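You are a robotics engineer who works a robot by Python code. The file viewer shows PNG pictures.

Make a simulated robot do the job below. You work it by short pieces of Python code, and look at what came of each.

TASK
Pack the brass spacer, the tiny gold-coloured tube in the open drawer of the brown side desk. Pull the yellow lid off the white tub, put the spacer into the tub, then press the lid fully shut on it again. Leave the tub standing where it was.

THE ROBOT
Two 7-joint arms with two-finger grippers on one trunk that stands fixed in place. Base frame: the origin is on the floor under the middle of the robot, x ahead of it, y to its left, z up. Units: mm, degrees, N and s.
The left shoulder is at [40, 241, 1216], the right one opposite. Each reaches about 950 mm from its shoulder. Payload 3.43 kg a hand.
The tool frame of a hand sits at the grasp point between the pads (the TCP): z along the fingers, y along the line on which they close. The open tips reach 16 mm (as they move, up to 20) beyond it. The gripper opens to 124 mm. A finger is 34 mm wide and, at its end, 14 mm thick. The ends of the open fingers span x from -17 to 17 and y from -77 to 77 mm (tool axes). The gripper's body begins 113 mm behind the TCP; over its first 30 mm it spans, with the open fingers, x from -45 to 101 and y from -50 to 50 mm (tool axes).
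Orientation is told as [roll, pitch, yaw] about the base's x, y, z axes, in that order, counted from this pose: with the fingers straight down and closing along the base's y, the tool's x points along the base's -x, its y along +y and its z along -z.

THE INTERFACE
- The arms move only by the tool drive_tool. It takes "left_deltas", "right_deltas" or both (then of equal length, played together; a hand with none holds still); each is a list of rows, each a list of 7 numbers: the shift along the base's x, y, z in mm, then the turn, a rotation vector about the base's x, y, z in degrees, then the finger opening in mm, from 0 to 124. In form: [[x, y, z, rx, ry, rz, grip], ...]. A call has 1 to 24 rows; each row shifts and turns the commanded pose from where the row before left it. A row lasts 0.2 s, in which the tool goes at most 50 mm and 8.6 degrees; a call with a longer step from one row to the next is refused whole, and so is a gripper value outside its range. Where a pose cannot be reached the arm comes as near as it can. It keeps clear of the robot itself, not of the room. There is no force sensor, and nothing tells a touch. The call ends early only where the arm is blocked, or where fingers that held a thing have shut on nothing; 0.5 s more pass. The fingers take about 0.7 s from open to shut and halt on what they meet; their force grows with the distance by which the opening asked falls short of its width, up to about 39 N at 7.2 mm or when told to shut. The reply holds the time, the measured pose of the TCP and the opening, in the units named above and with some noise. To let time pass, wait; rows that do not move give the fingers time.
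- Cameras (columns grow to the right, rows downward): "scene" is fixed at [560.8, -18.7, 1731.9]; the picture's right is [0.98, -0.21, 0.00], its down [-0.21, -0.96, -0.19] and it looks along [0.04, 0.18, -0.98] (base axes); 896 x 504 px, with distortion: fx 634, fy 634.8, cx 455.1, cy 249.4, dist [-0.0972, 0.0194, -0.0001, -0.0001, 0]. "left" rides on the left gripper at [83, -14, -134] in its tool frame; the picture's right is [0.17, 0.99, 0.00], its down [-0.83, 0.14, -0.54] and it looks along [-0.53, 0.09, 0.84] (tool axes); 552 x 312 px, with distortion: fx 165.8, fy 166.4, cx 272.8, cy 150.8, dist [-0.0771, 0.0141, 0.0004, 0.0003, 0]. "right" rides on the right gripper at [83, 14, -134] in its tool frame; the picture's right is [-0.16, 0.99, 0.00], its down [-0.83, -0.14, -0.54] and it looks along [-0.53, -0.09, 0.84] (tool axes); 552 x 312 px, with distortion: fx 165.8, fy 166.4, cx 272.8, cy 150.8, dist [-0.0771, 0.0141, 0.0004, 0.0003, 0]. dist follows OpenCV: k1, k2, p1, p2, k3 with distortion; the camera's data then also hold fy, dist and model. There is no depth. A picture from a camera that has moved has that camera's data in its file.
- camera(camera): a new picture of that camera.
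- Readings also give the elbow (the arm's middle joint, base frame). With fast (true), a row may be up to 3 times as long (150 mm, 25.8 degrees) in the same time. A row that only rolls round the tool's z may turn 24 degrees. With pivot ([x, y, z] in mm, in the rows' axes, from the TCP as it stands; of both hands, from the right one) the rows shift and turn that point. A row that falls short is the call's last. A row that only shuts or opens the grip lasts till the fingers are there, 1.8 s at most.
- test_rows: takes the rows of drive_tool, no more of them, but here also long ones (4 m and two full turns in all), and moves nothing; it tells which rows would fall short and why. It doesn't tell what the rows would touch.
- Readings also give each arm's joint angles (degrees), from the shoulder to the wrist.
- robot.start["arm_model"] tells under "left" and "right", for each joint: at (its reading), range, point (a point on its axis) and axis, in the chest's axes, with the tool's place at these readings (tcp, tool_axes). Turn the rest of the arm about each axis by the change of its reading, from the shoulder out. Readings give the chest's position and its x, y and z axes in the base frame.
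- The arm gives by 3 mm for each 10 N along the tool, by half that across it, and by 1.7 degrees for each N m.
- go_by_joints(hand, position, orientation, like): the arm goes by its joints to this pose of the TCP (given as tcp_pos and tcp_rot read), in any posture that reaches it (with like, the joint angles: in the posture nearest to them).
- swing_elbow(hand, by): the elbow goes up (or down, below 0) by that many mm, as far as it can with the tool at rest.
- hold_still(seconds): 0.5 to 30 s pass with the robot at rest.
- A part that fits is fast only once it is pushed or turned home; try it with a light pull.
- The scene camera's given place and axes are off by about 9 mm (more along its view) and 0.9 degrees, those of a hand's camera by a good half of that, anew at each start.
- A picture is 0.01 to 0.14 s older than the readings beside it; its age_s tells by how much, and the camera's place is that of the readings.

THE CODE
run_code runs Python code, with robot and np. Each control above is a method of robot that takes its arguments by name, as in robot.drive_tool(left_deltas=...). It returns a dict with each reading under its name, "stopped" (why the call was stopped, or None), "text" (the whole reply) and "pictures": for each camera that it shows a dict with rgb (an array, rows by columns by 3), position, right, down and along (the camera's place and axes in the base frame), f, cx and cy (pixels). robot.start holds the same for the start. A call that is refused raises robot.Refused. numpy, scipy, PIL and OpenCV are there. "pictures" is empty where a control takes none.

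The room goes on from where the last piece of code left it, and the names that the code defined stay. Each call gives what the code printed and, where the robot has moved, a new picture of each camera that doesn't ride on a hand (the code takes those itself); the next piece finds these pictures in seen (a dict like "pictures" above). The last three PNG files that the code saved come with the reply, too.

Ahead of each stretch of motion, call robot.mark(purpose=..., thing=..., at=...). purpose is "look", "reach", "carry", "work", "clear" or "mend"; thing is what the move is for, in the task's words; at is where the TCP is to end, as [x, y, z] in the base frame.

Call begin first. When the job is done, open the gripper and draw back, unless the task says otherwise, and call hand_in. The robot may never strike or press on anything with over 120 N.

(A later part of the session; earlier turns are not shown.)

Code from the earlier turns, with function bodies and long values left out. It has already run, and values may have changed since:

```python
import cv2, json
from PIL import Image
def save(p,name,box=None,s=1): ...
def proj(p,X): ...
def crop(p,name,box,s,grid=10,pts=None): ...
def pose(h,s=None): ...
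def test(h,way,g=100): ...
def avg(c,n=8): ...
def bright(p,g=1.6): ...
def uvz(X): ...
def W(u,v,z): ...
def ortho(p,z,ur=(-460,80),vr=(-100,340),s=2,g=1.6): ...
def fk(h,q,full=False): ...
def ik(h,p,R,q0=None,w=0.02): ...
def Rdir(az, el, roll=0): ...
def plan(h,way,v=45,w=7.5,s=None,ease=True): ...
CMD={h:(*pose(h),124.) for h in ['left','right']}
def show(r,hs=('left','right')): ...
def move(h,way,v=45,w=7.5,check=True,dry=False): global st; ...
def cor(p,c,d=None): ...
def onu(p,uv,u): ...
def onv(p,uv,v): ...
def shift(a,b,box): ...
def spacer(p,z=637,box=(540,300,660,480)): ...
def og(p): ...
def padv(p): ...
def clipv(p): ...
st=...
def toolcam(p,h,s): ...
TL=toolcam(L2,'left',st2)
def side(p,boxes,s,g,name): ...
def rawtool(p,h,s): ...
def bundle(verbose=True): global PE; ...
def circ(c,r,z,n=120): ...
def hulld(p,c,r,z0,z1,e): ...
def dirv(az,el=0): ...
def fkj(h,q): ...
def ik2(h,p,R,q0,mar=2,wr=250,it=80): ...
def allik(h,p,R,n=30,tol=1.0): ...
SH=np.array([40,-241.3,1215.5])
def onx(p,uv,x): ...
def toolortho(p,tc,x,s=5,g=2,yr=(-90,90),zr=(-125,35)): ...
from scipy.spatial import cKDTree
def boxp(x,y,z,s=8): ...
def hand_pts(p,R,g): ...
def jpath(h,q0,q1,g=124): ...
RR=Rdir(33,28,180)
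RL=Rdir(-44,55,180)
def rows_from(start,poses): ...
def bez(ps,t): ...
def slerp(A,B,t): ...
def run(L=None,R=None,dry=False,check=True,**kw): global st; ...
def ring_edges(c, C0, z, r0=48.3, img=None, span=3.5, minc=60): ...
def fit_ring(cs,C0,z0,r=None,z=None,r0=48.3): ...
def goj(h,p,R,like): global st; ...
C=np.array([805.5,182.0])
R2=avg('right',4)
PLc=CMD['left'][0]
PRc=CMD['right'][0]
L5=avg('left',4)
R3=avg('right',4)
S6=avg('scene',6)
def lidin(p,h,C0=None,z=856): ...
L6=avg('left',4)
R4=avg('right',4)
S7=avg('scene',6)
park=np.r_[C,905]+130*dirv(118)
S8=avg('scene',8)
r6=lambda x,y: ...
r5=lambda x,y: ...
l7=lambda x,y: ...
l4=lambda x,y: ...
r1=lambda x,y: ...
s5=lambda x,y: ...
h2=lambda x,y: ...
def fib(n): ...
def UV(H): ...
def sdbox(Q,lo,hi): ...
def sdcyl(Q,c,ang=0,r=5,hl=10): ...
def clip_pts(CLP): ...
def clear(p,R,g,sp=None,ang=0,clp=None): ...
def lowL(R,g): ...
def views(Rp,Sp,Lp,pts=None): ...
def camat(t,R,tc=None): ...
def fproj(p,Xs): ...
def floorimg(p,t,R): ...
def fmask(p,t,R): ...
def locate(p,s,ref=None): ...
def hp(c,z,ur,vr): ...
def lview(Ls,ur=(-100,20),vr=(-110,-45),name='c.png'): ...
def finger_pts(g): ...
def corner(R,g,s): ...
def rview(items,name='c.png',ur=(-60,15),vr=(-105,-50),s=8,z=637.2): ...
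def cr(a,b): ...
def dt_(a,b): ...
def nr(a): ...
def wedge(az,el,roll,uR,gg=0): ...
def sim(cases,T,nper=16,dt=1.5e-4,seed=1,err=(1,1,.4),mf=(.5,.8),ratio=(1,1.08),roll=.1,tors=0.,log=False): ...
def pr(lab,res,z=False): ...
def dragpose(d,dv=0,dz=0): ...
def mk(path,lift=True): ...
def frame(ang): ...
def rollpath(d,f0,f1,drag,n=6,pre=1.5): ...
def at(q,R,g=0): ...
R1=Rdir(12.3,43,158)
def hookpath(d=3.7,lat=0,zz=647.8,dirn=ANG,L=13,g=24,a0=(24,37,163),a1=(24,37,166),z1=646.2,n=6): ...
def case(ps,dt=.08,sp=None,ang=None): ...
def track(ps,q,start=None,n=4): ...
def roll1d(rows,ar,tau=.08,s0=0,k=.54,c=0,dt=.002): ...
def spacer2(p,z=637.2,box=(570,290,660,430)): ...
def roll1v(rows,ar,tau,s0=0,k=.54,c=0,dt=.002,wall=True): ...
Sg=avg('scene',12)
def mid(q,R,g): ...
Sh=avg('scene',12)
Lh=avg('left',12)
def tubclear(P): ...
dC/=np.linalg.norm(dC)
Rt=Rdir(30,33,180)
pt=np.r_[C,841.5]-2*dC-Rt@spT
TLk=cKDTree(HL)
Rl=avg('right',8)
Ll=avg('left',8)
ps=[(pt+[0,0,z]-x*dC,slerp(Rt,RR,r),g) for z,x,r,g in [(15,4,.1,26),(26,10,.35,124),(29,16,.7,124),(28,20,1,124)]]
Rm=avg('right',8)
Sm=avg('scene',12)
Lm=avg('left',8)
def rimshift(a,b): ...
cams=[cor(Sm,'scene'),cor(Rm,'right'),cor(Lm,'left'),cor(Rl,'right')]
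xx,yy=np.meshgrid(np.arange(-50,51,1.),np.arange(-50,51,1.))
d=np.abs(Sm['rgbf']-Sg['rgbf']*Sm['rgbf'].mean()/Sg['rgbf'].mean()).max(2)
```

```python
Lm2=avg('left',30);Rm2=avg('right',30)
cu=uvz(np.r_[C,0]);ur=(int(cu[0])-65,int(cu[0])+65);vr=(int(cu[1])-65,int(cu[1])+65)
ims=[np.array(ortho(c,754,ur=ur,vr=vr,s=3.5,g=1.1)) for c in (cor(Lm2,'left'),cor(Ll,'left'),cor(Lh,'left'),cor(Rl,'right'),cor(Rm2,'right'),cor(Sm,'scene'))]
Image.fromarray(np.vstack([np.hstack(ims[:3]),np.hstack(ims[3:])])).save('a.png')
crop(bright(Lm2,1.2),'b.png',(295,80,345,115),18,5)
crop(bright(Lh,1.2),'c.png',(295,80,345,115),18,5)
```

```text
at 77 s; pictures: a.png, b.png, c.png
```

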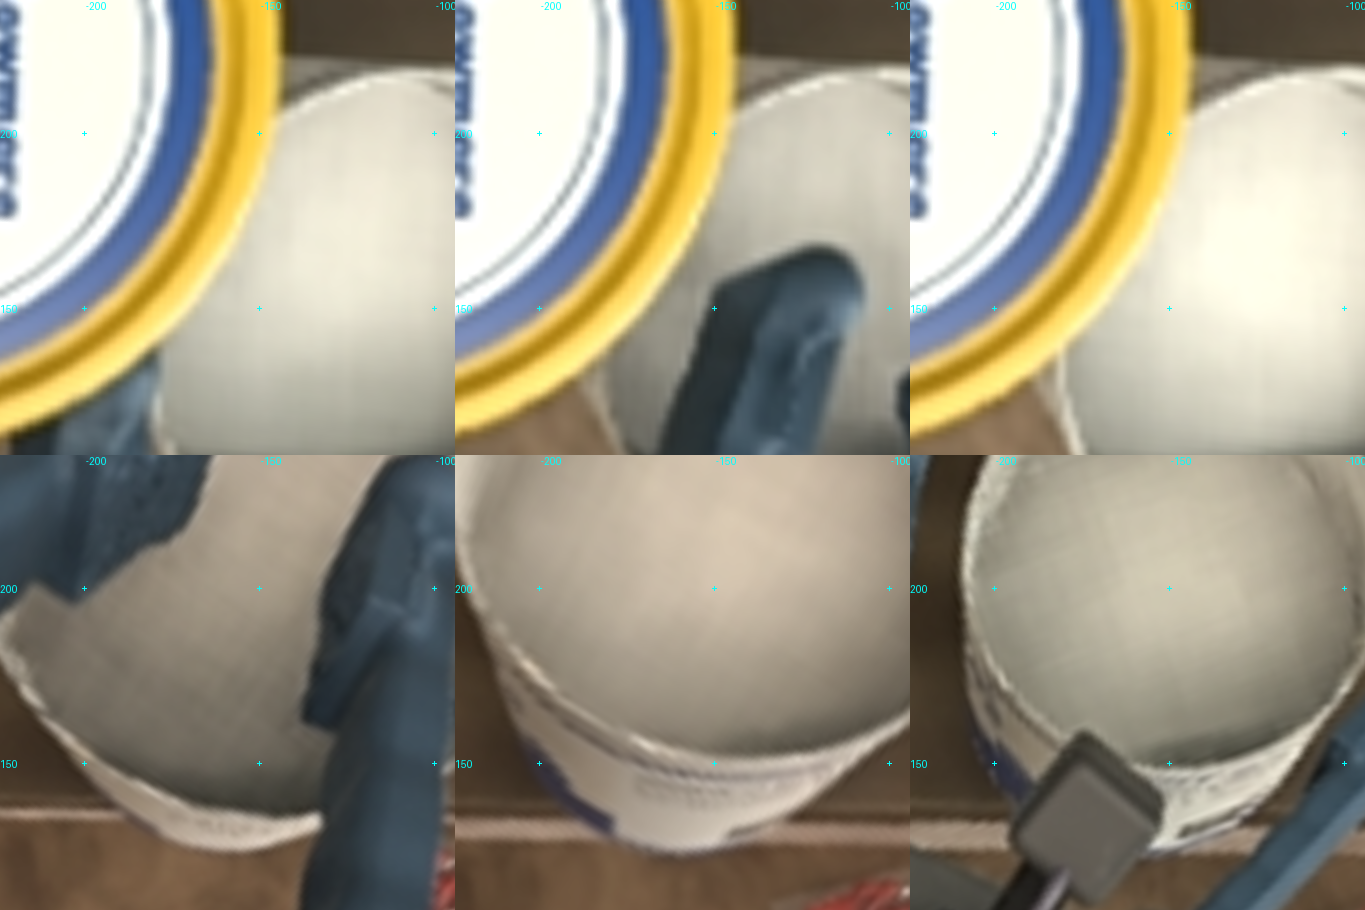

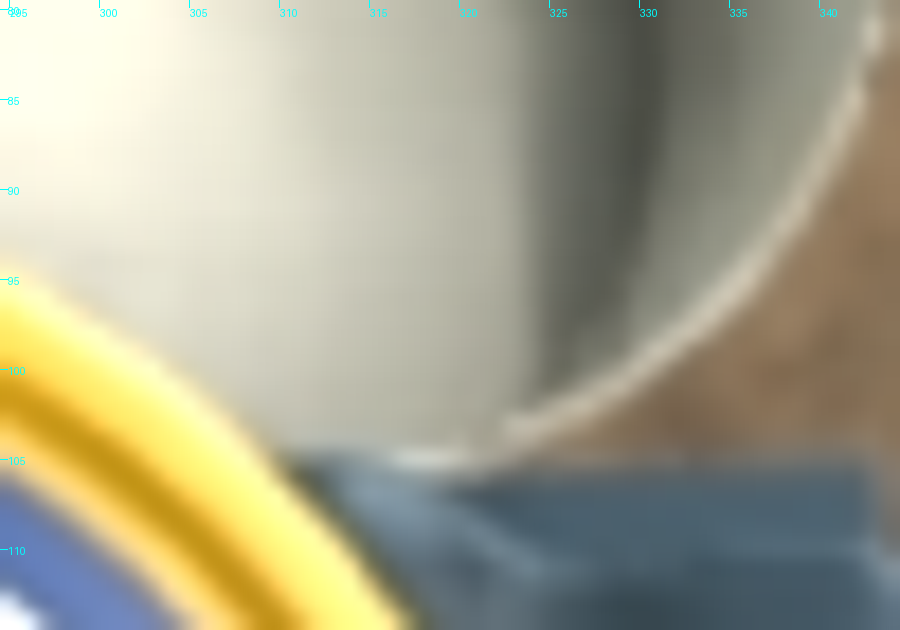

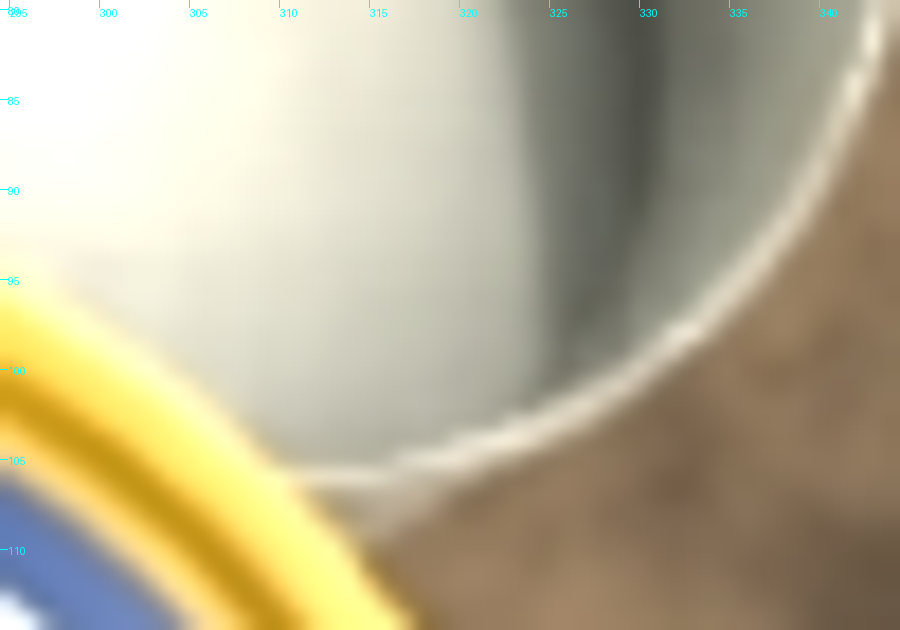

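```python
p0=CMD['right'][0]
ps=[(p0+[0,0,-3],Rdir(33,36,180),124),(p0+[.5,.3,-6],Rdir(33,44.4,180),124)]
for p,R,g in [CMD['right']]+ps: H=hand_pts(p,R,g);print(tubclear(H).round(1),TLk.query(H)[0].min().round(1),np.linalg.norm(p-245*R[:,2]-SH).round(1))
robot.mark(purpose='look',thing='brass spacer in the white tub',at=ps[-1][0].round(1).tolist())
run(R=ps)
Rn=avg('right',12);stn=st
crop(bright(Rn,1.3),'a.png',(190,80,370,250),5,10);save(bright(Rn,1.5),'c.png',None,2)
```

```text
18.2 5.8 666.4
16.4 7.0 675.9
14.9 7.6 692.5
stopped: None t 78.2
right [781.8, 169.0, 881.6] uvz [-172.24  149.29  881.6 ] [0.2, 45.7, -146.9] grip 123.6 q [69.8, -13.6, -72.3, 29.8, 62.2, -45.1, -153.8] elbow [370.8, -124.9, 1103.1] err [0.07 0.3  0.57]
at 78 s; pictures: scene, a.png, c.png
```

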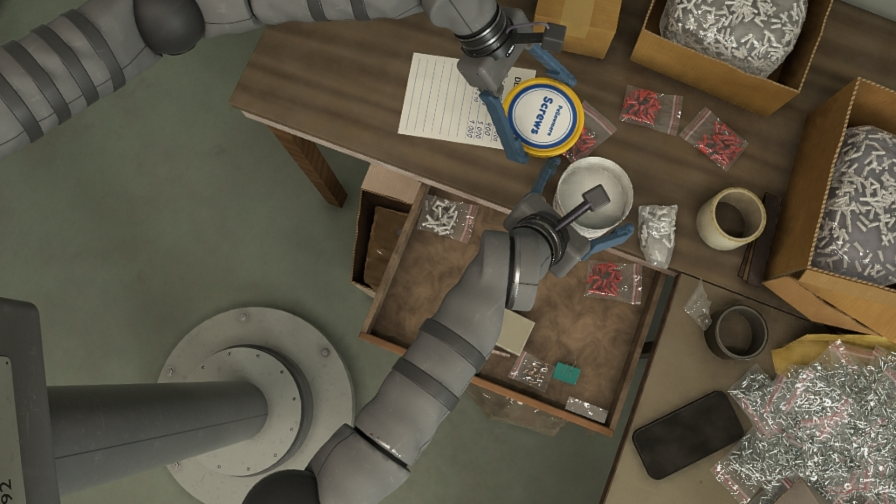

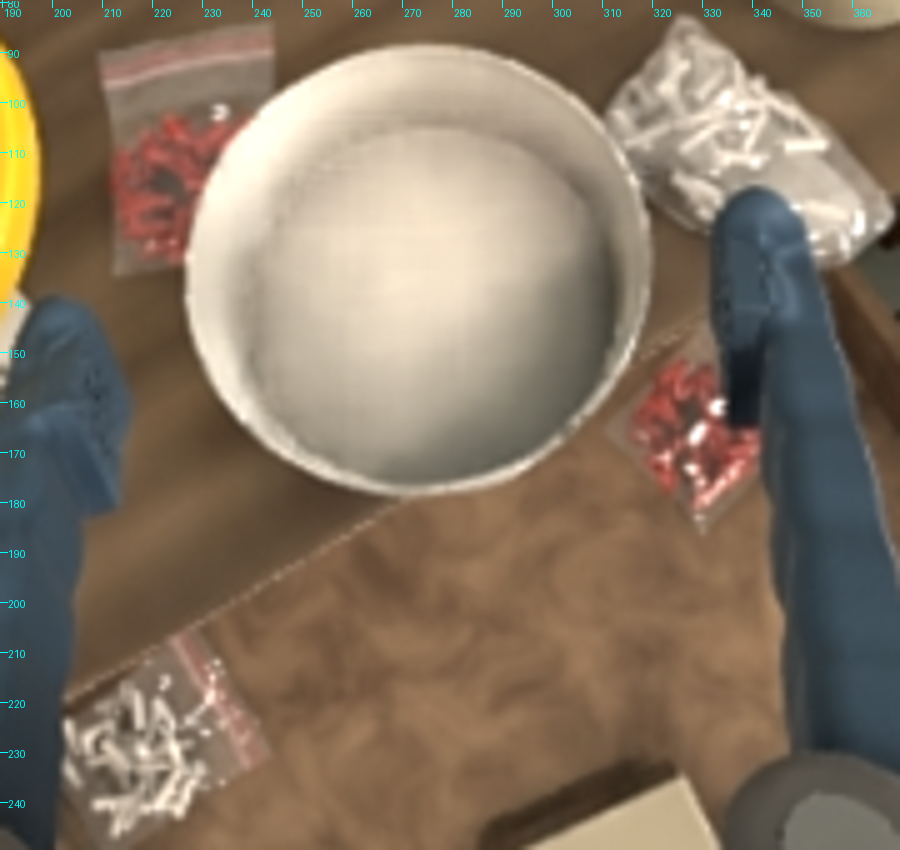

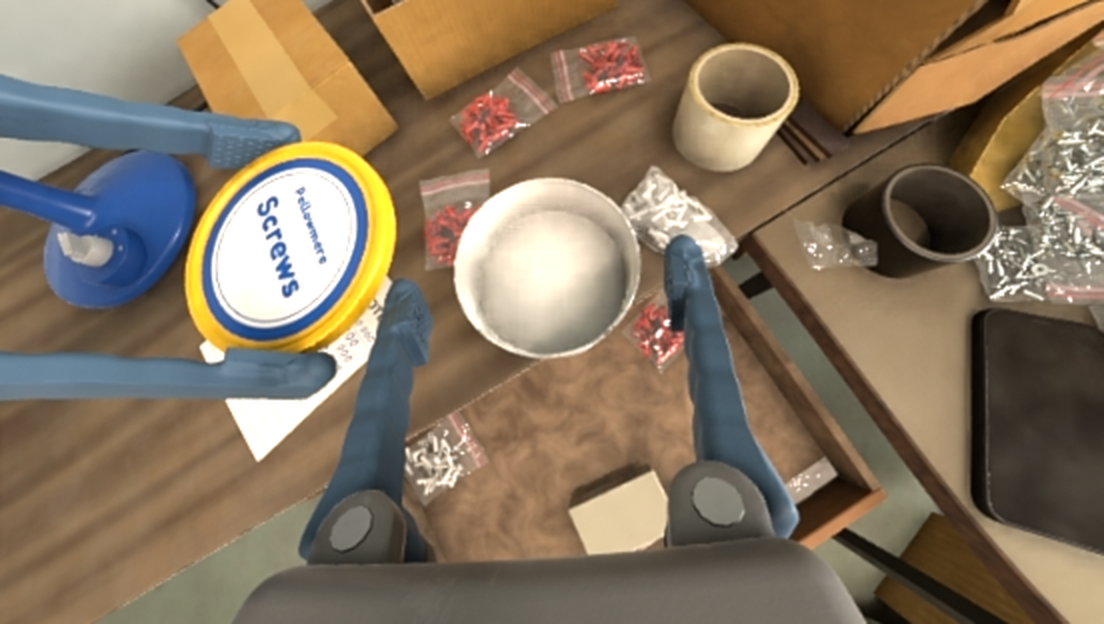

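```python
Ln=avg('left',30);Sn=avg('scene',30)
def align(a,b,mask=None):
    g=lambda p:np.log(p['rgbf']@[.3,.59,.11]+5).astype('f');M=np.eye(3,dtype='f');cc,M=cv2.findTransformECC(g(a),g(b),M,cv2.MOTION_HOMOGRAPHY,(3,100,1e-6),mask,1)
    return cv2.warpPerspective(b['rgbf'],M,a['rgbf'].shape[1::-1],flags=cv2.INTER_CUBIC|cv2.WARP_INVERSE_MAP)
def dif(a,b):
    d=np.log(np.clip(a,0,255)+8)-np.log(np.clip(b,0,255)+8);d-=cv2.GaussianBlur(np.clip(d,-.3,.3),(0,0),12);return np.clip(128+d*400,0,255).astype(np.uint8)
m=np.zeros((312,552),np.uint8);m[:110,:255]=1;m[:,:140]=1;m[210:262,210:330]=1
Image.fromarray(dif(Ln['rgbf'],align(Ln,Lh,m))).resize((1380,780),Image.BICUBIC).save('a.png')
save(bright(Ln,1.5),'b.png',None,2)
Image.fromarray(dif(Sn['rgbf'],Sh['rgbf'])).resize((1568,882),Image.BICUBIC).save('c.png')
```

```text
at 78 s; pictures: a.png, b.png, c.png
```

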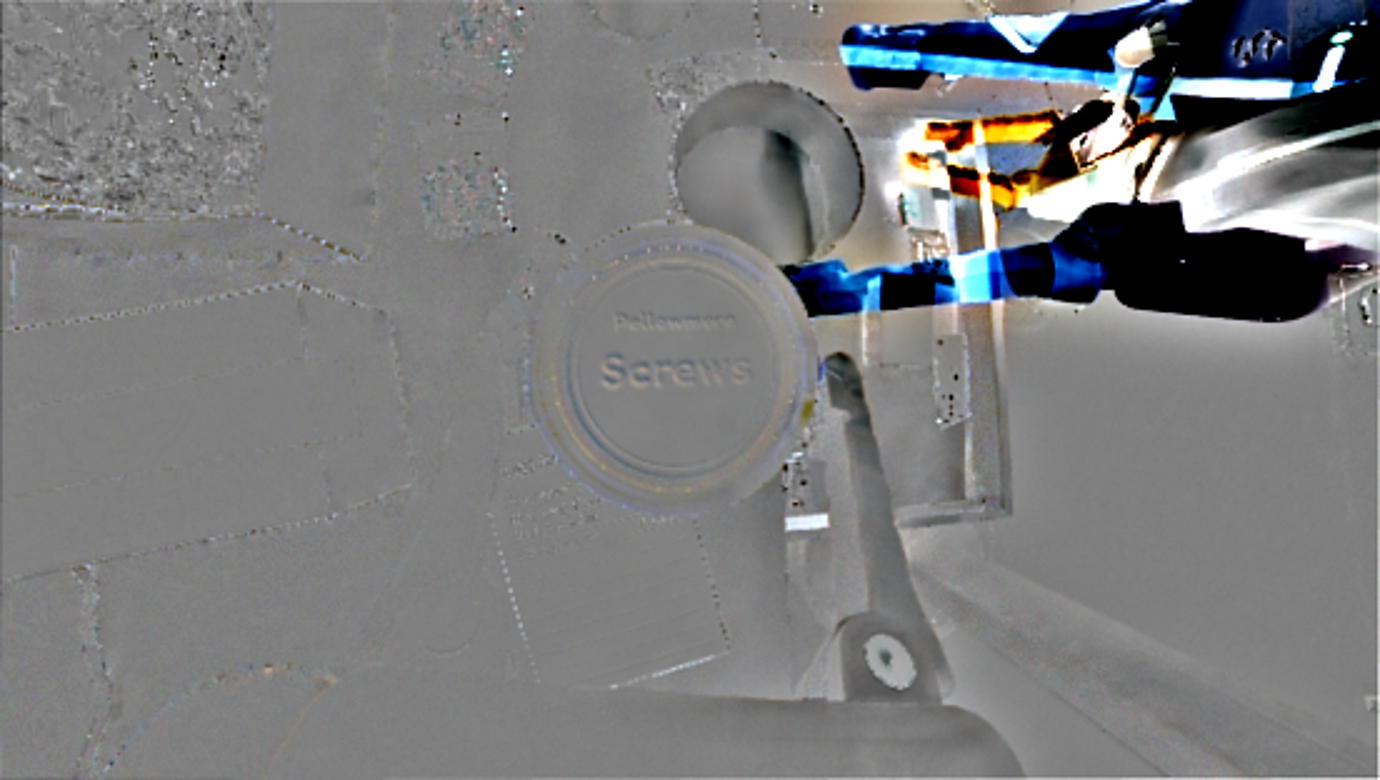

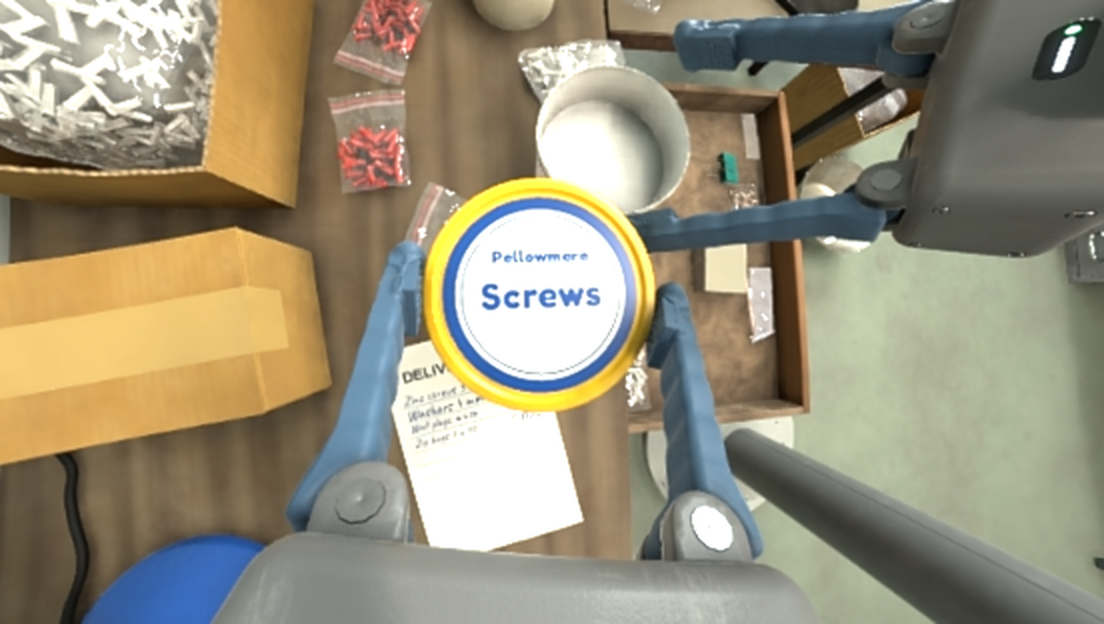

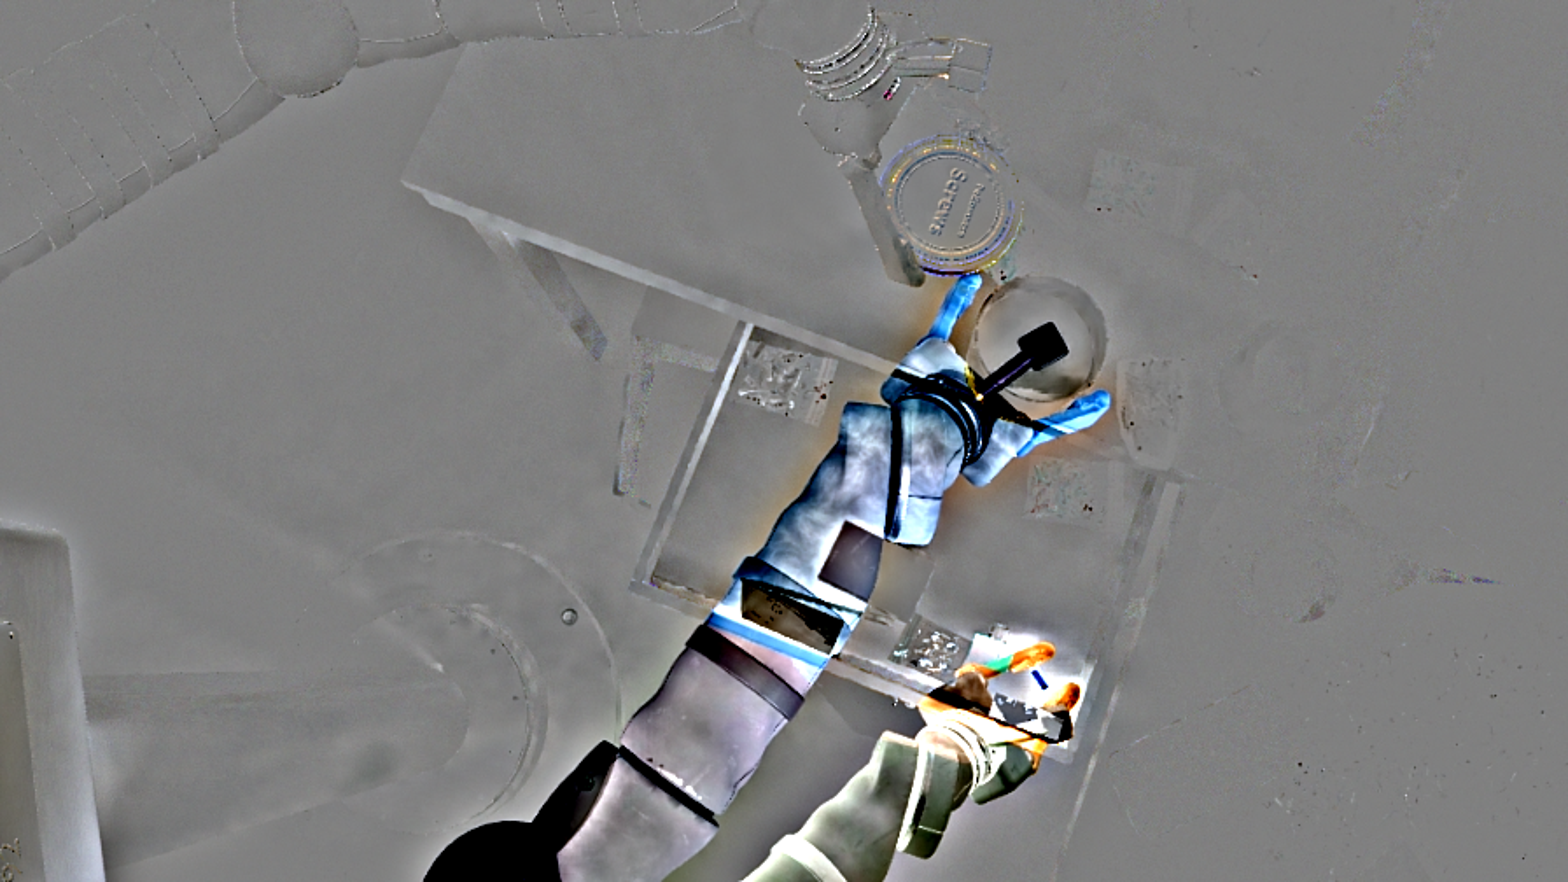

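```python
ims=[]
for z in (750,800,812,824):
    row=[]
    for c in (cor(Rn,'right'),cor(Ln,'left'),cor(Sg,'scene')):
        im=np.array(ortho(c,z,ur=(ur[0]-15,ur[1]+25),vr=(vr[0]-15,vr[1]+25),s=2,g=1.1));cv2.circle(im,(int(round((cu[0]-ur[0]+15)*2)),int(round((vr[1]+25-cu[1])*2))),int(round(2*(48.3+4.5*(z-747)/108))),(255,0,255),1);row.append(im)
    ims.append(np.vstack(row))
Image.fromarray(np.hstack(ims)).save('a.png')
f=Rn['rgbf'][80:190,215:330];f=f-cv2.GaussianBlur(f,(0,0),4);Image.fromarray(np.clip(128+f*14,0,255).astype(np.uint8)).resize((920,880),Image.BICUBIC).save('b.png')
save(bright(R1,1.2),'c.png',None,2)
```

```text
Traceback (most recent call last):
  File "code103", line 9, in <module>
    save(bright(R1,1.2),'c.png',None,2)
         ~~~~~~^^^^^^^^
  File "code5", line 8, in bright
    q=dict(p);q['rgb']=np.clip(p.get('rgbf',p['rgb'].astype(float))*g,0,255).astype(np.uint8);return q
ValueError: dictionary update sequence element #0 has length 3; 2 is required
at 78 s; pictures: a.png, b.png
```

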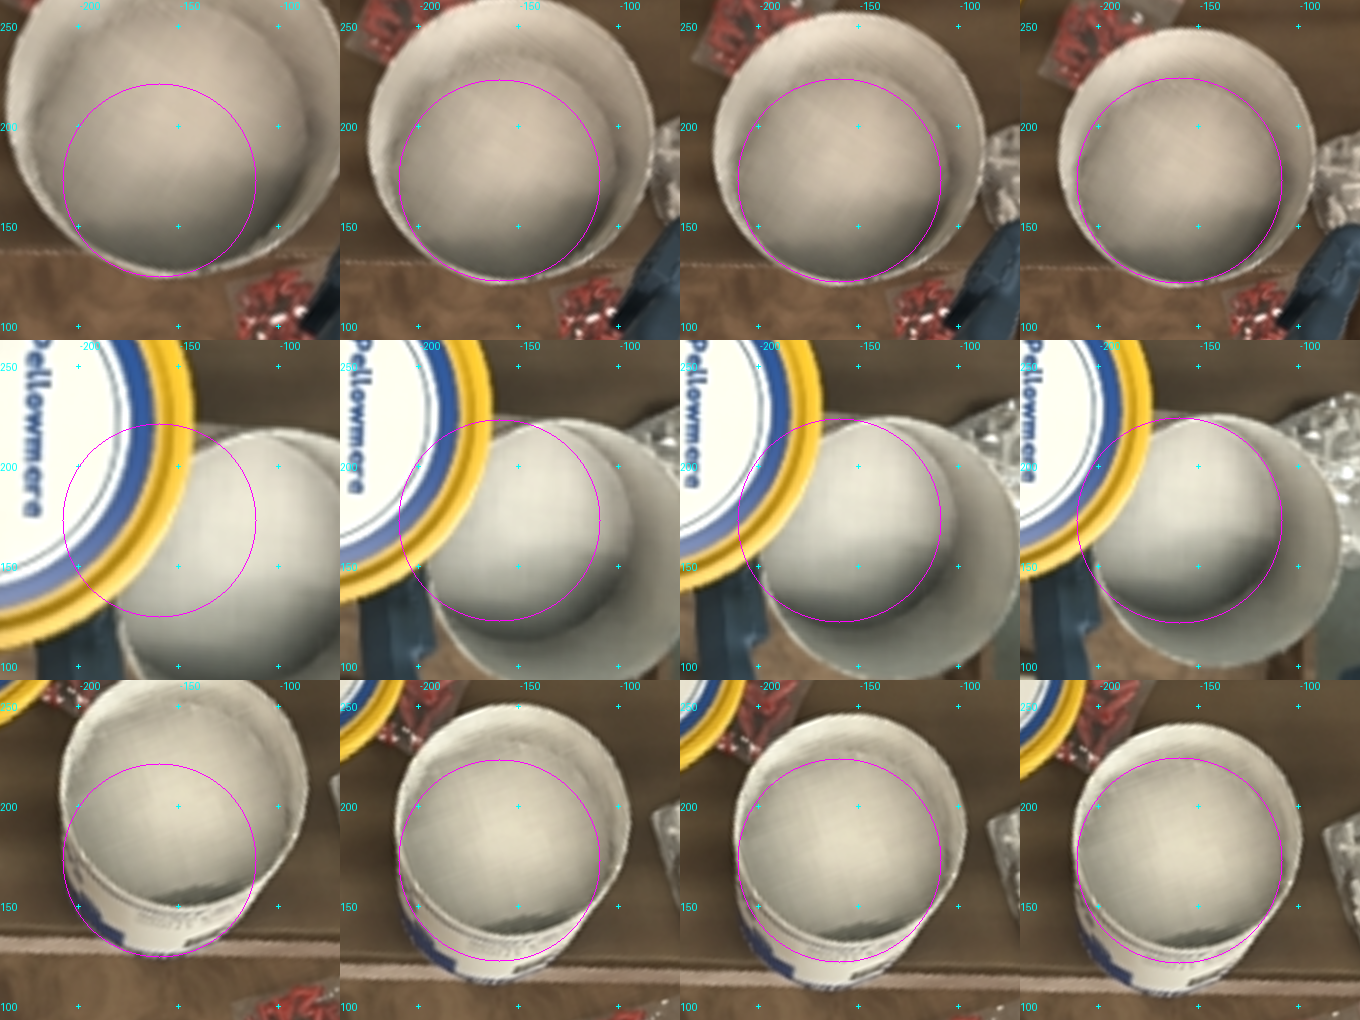

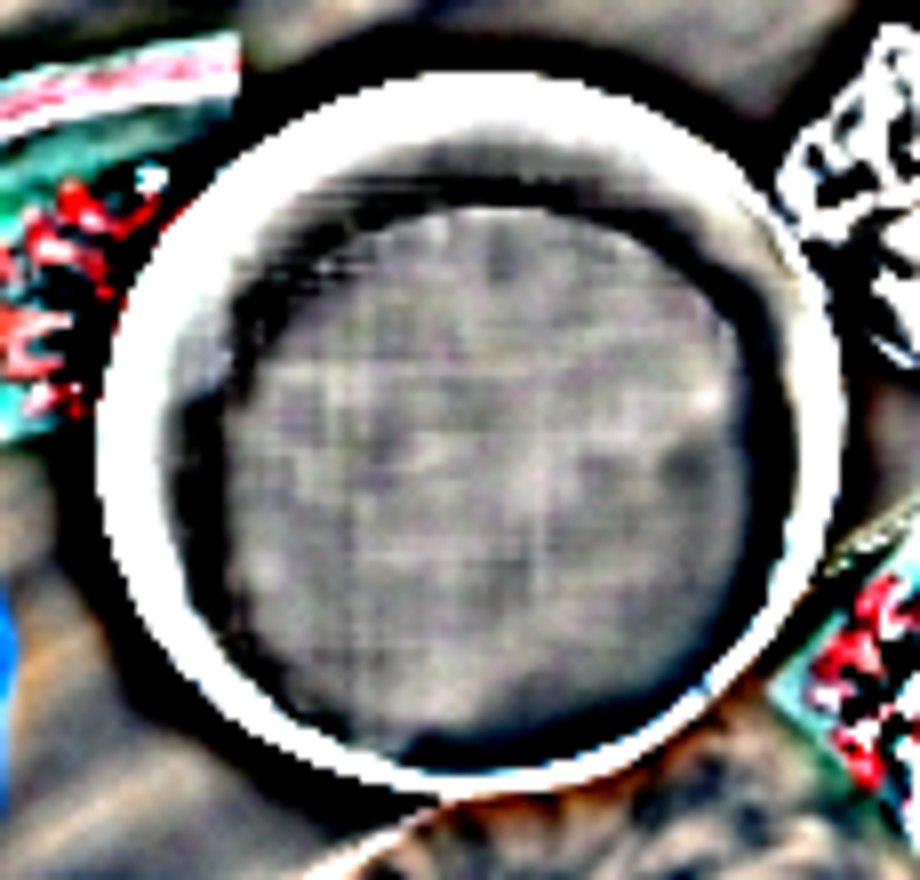

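```python
p0,R0_,_=CMD['right']
RBk=[(p0+(PRc-p0)*t,slerp(R0_,RR,r),124) for t,r in [(.22,.4),(.55,.78),(.85,.96),(1,1)]]+[(PRc,RR,90)]*5
hv=PLc+[0,0,14]
LBk=[(bez([park,hv+[0,0,42],hv],t),RL,100) for t in [0,.01,.08,.22,.4,.58,.76,.91,1]]
def leftpts(p): return np.r_[hand_pts(p,RL,120),[p+6.8*dirv(-44)+59*dirv(a)+[0,0,-5] for a in range(0,360,5)]]
for (pl,_,_),(pr_,R,g) in zip(LBk,RBk):
    H=hand_pts(pr_,R,124);m=H[:,2]<858
    print(cKDTree(leftpts(pl)).query(H)[0].min().round(1),(np.linalg.norm(H[m,:2]-C,axis=1)-55).min().round(1),tubclear(leftpts(pl)).round(1),np.linalg.norm(pr_-245*R[:,2]-SH).round(1))
robot.mark(purpose='carry',thing='yellow lid',at=PLc.round(1).tolist())
run(L=LBk,R=RBk)
Ro=avg('right',12);Lo=avg('left',12);So=avg('scene',12);sto=st
def pair(a,b,name,box,s): 
    Image.fromarray(np.hstack([cv2.resize(p['rgb'][box[1]:box[3],box[0]:box[2]],None,fx=s,fy=s,interpolation=cv2.INTER_CUBIC) for p in (a,b)])).save(name)
pair(R4,Ro,'a.png',(170,10,390,250),3);pair(L6,Lo,'b.png',(170,40,390,250),3)
lidin(Lo,'left',z=870);lidin(Ro,'right',z=869)
print(fit_ring([cor(So,'scene')],C,869,z=869),fit_ring([cor(S7,'scene')],C,873,z=873),fit_ring([cor(S6,'scene')],C,855,z=855),sep='\n')
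```

```text
14.6 9.8 45.5 684.4
32.2 8.1 45.2 684.6
37.0 8.4 45.0 690.5
29.2 8.6 43.4 694.3
24.6 8.6 30.3 694.3
18.3 8.6 21.6 694.3
16.4 8.6 13.4 694.3
16.8 8.6 7.6 694.3
16.3 8.6 6.3 694.3
stopped: None t 80.5
left [801.8, 188.2, 867.8] uvz [-165.92  176.29  867.8 ] [-0.4, 35.1, 135.7] grip 120.4 q [66.4, 19.8, -54.9, 40.7, -124.0, 69.8, -54.8] elbow [371.1, 341.3, 1091.6] err [ 1.19  1.48 -0.2 ]
right [784.0, 168.6, 817.6] uvz [-170.18  150.16  817.6 ] [0.0, 62.2, -147.2] grip 101.8 q [60.0, -12.4, -76.7, 26.9, 30.1, -14.8, -140.7] elbow [346.6, -132.5, 1043.7] err [-0.33 -0.18 -0.4 ]
left (array([805.21, 183.4 , 869.04,  48.4 ]), np.float64(0.01), [90]) in tool [5.45 1.07 2.31]
right (array([804.44, 183.24, 868.94,  48.4 ]), np.float64(0.13), [63]) in tool [57.13 -1.23 -1.73]
(array([804.73, 184.07, 869.  ,  48.55]), np.float64(0.12), [72])
(array([804.76, 183.65, 873.  ,  48.63]), np.float64(0.12), [72])
(array([805.76, 183.08, 855.  ,  48.61]), np.float64(0.12), [72])
at 81 s; pictures: scene, a.png, b.png
```

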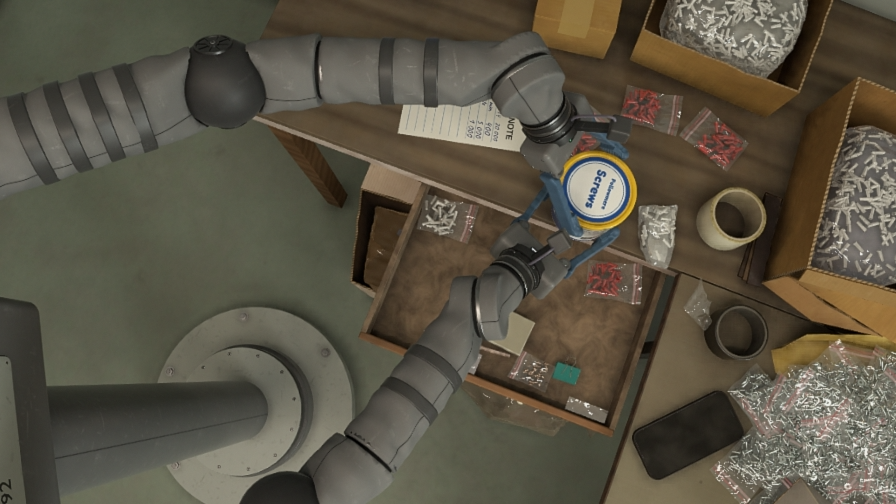

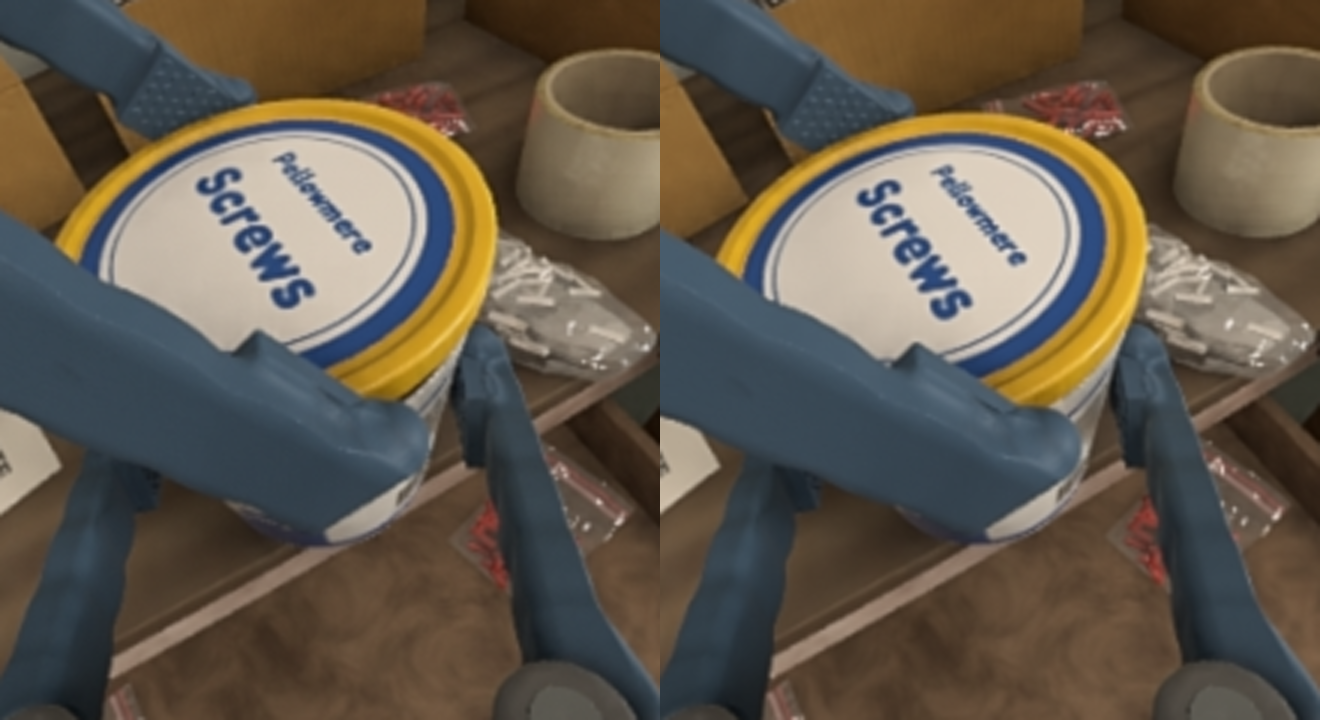

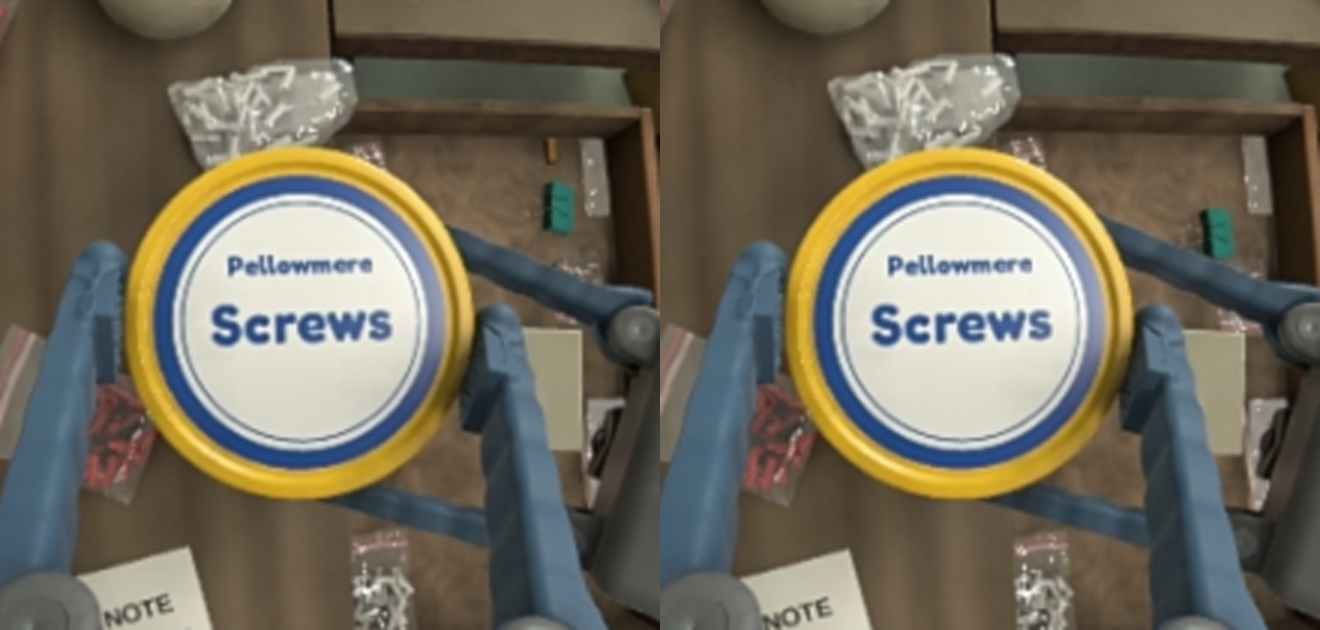

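```python
def lidR(p,z):
    q=camat(PRc,RR);q['rgbf']=p['rgbf'];q['rgb']=p['rgb'];return fit_ring([q],C,z,r=48.4)[0][:3]
def lidL(p):
    q=camat(PLc,RL,TL if isinstance(TL,dict) else None);q['rgbf']=p['rgbf'];q['rgb']=p['rgb'];return fit_ring([q],C,856,r=48.4)[0][:3]
def sh2(a,b,box):
    g=lambda p:(p['rgbf']@[.3,.59,.11]).astype('f');m=np.zeros(a['rgb'].shape[:2],np.uint8);m[box[1]:box[3],box[0]:box[2]]=1
    M=np.eye(2,3,dtype='f');cc,M=cv2.findTransformECC(g(a),g(b),M,cv2.MOTION_TRANSLATION,(3,100,1e-6),m,1);return M[:,2].round(2),round(cc,3)
for n,p,z in (('R2',R2,856),('R3',R3,856),('R4',R4,873),('Ro',Ro,869)): print(n,lidR(p,z))
print(lidL(L5),lidL(L6),lidL(Lo))
print('tub foot',sh2(R4,Ro,(284,172,315,196)),'tape',sh2(R3,Ro,(340,25,400,95)),sh2(R3,R4,(340,25,400,95)))
print('scene tub foot',sh2(S7,So,(580,234,600,244)))
```

```text
R2 [803.66 182.44 858.07]
R3 [803.96 181.46 858.02]
R4 [803.3  181.91 875.28]
Ro [802.95 183.51 871.09]
[804.69 186.53 853.11] [804.69 186.53 853.09] [804.7  186.5  852.83]
tub foot (array([ 0.1 , -0.65], dtype=float32), 0.988) tape (array([-0.44, -0.74], dtype=float32), 0.997) (array([0.35, 0.12], dtype=float32), 0.998)
scene tub foot (array([0.46, 0.05], dtype=float32), 0.977)
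at 81 s; pictures: none, as the robot has not moved
```

```python
seat=PLc+[1.3,-1.6,.9];dn=np.array([0,0,-1.])+.25*dirv(-44)
robot.mark(purpose='work',thing='yellow lid',at=seat.round(1).tolist())
run(L=[(seat+[0,0,9],RL,100),(seat+[0,0,5],RL,100),(seat+[0,0,1.5],RL,100),(seat+dn*1.5,RL,100),(seat+dn*4,RL,100),(seat+dn*6,RL,100)],check=False)
Rq=avg('right',12);Lq=avg('left',12);Sq=avg('scene',12);stq=st;show(st,('right',))
print('R3',lidR(R3,856),'now',lidR(Rq,856),lidL(Lq));print(fit_ring([cor(Sq,'scene')],C,855,z=855))
print('tub foot',sh2(Ro,Rq,(284,182,305,196)),'tape',sh2(Ro,Rq,(340,25,400,95)))
pair(R3,Rq,'a.png',(170,10,390,250),3);pair(L5,Lq,'b.png',(170,40,390,250),3)
```

```text
stopped: None t 82.1
left [802.8, 186.0, 857.4] uvz [-163.88  174.99  857.4 ] [-0.3, 35.4, 135.6] grip 120.4 q [66.2, 18.3, -54.5, 37.4, -123.0, 68.1, -56.6] elbow [374.2, 330.8, 1088.9] err [-0.19  1.92  8.5 ]
stopped: None t 82.1
right [784.0, 168.4, 817.6] uvz [-170.07  149.99  817.6 ] [-0.1, 62.1, -147.1] grip 101.8 q [60.2, -12.6, -77.1, 26.5, 31.1, -14.5, -141.2] elbow [346.6, -134.2, 1041.1] err [-0.33 -0.38 -0.4 ]
R3 [803.96 181.46 858.02] now [805.66 181.7  859.47] [804.69 186.49 852.84]
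(array([807.86, 182.53, 855.  ,  48.67]), np.float64(0.12), [72])
tub foot (array([ 8.8 , -1.98], dtype=float32), 0.573) tape (array([-0.08, -0.2 ], dtype=float32), 0.998)
at 82 s; pictures: scene, a.png, b.png
```

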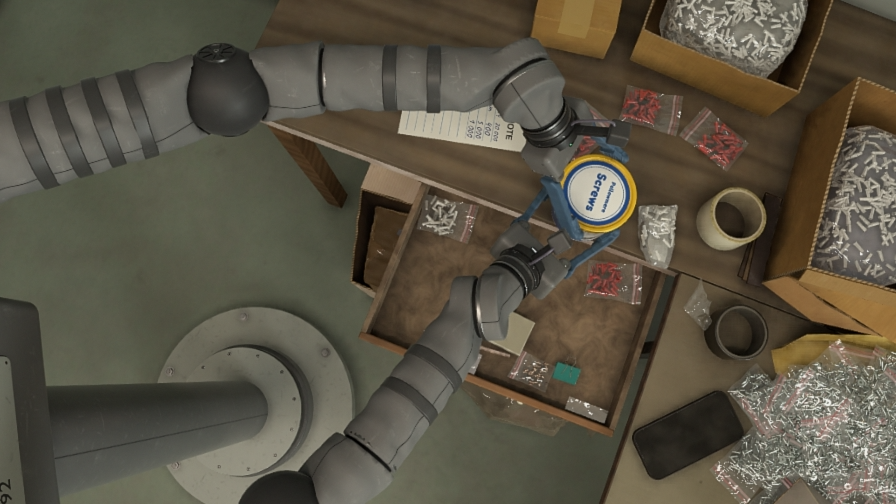

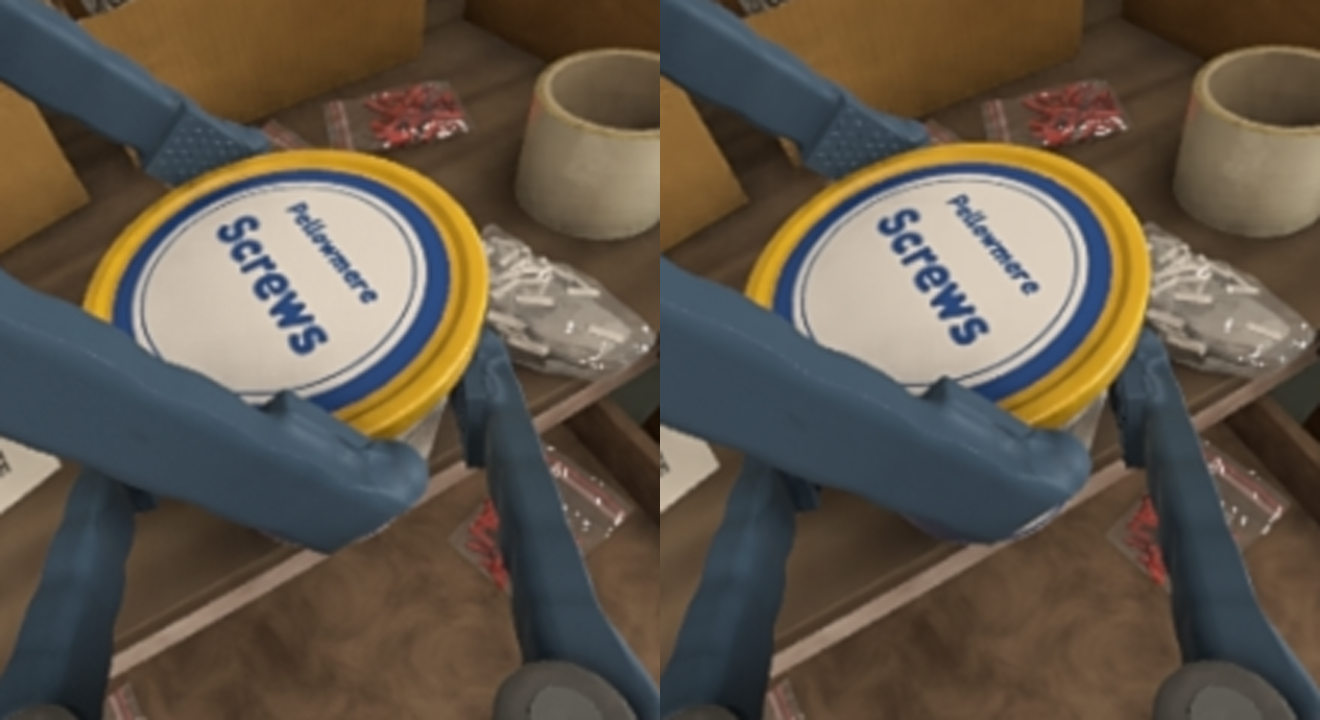

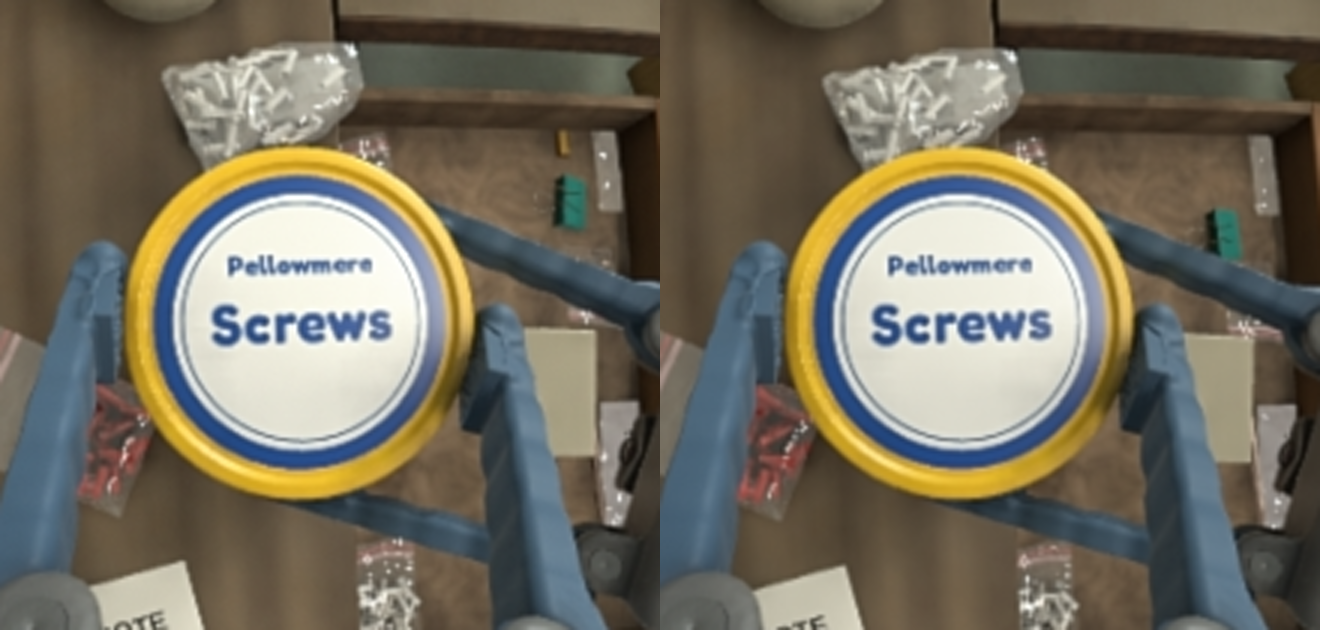

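```python
pb=seat+dn*6
run(L=[(pb+[-.3,-.2,-2],RL,100),(pb+[-.4,-.5,-4],RL,100)],check=False)
Rr=avg('right',12);Lr=avg('left',12);Sr=avg('scene',12);str_=st;show(st,('right',))
print('R3',lidR(R3,856),'now',lidR(Rr,856),lidL(Lr));print(fit_ring([cor(Sr,'scene')],C,855,z=855))
print('tape',sh2(R3,Rr,(340,25,400,95)))
pair(R3,Rr,'a.png',(170,10,390,250),3)
```

```text
stopped: None t 82.7
left [803.2, 186.5, 855.0] uvz [-163.82  175.62  855.  ] [-0.4, 35.4, 135.6] grip 120.4 q [66.1, 18.3, -54.6, 37.4, -122.9, 68.0, -56.7] elbow [375.3, 333.0, 1088.4] err [ 0.61  2.92 10.1 ]
stopped: None t 82.7
right [784.2, 168.1, 817.0] uvz [-169.74  149.85  817.  ] [-0.1, 62.1, -147.2] grip 101.8 q [60.3, -12.6, -77.3, 26.3, 31.4, -14.5, -141.4] elbow [347.3, -131.8, 1045.8] err [-0.13 -0.68 -1.  ]
R3 [803.96 181.46 858.02] now [804.95 182.07 858.54] [804.69 186.49 852.83]
(array([807.03, 182.17, 855.  ,  48.64]), np.float64(0.13), [72])
tape (array([-0.96, -1.08], dtype=float32), 0.996)
at 83 s; pictures: scene, a.png
```

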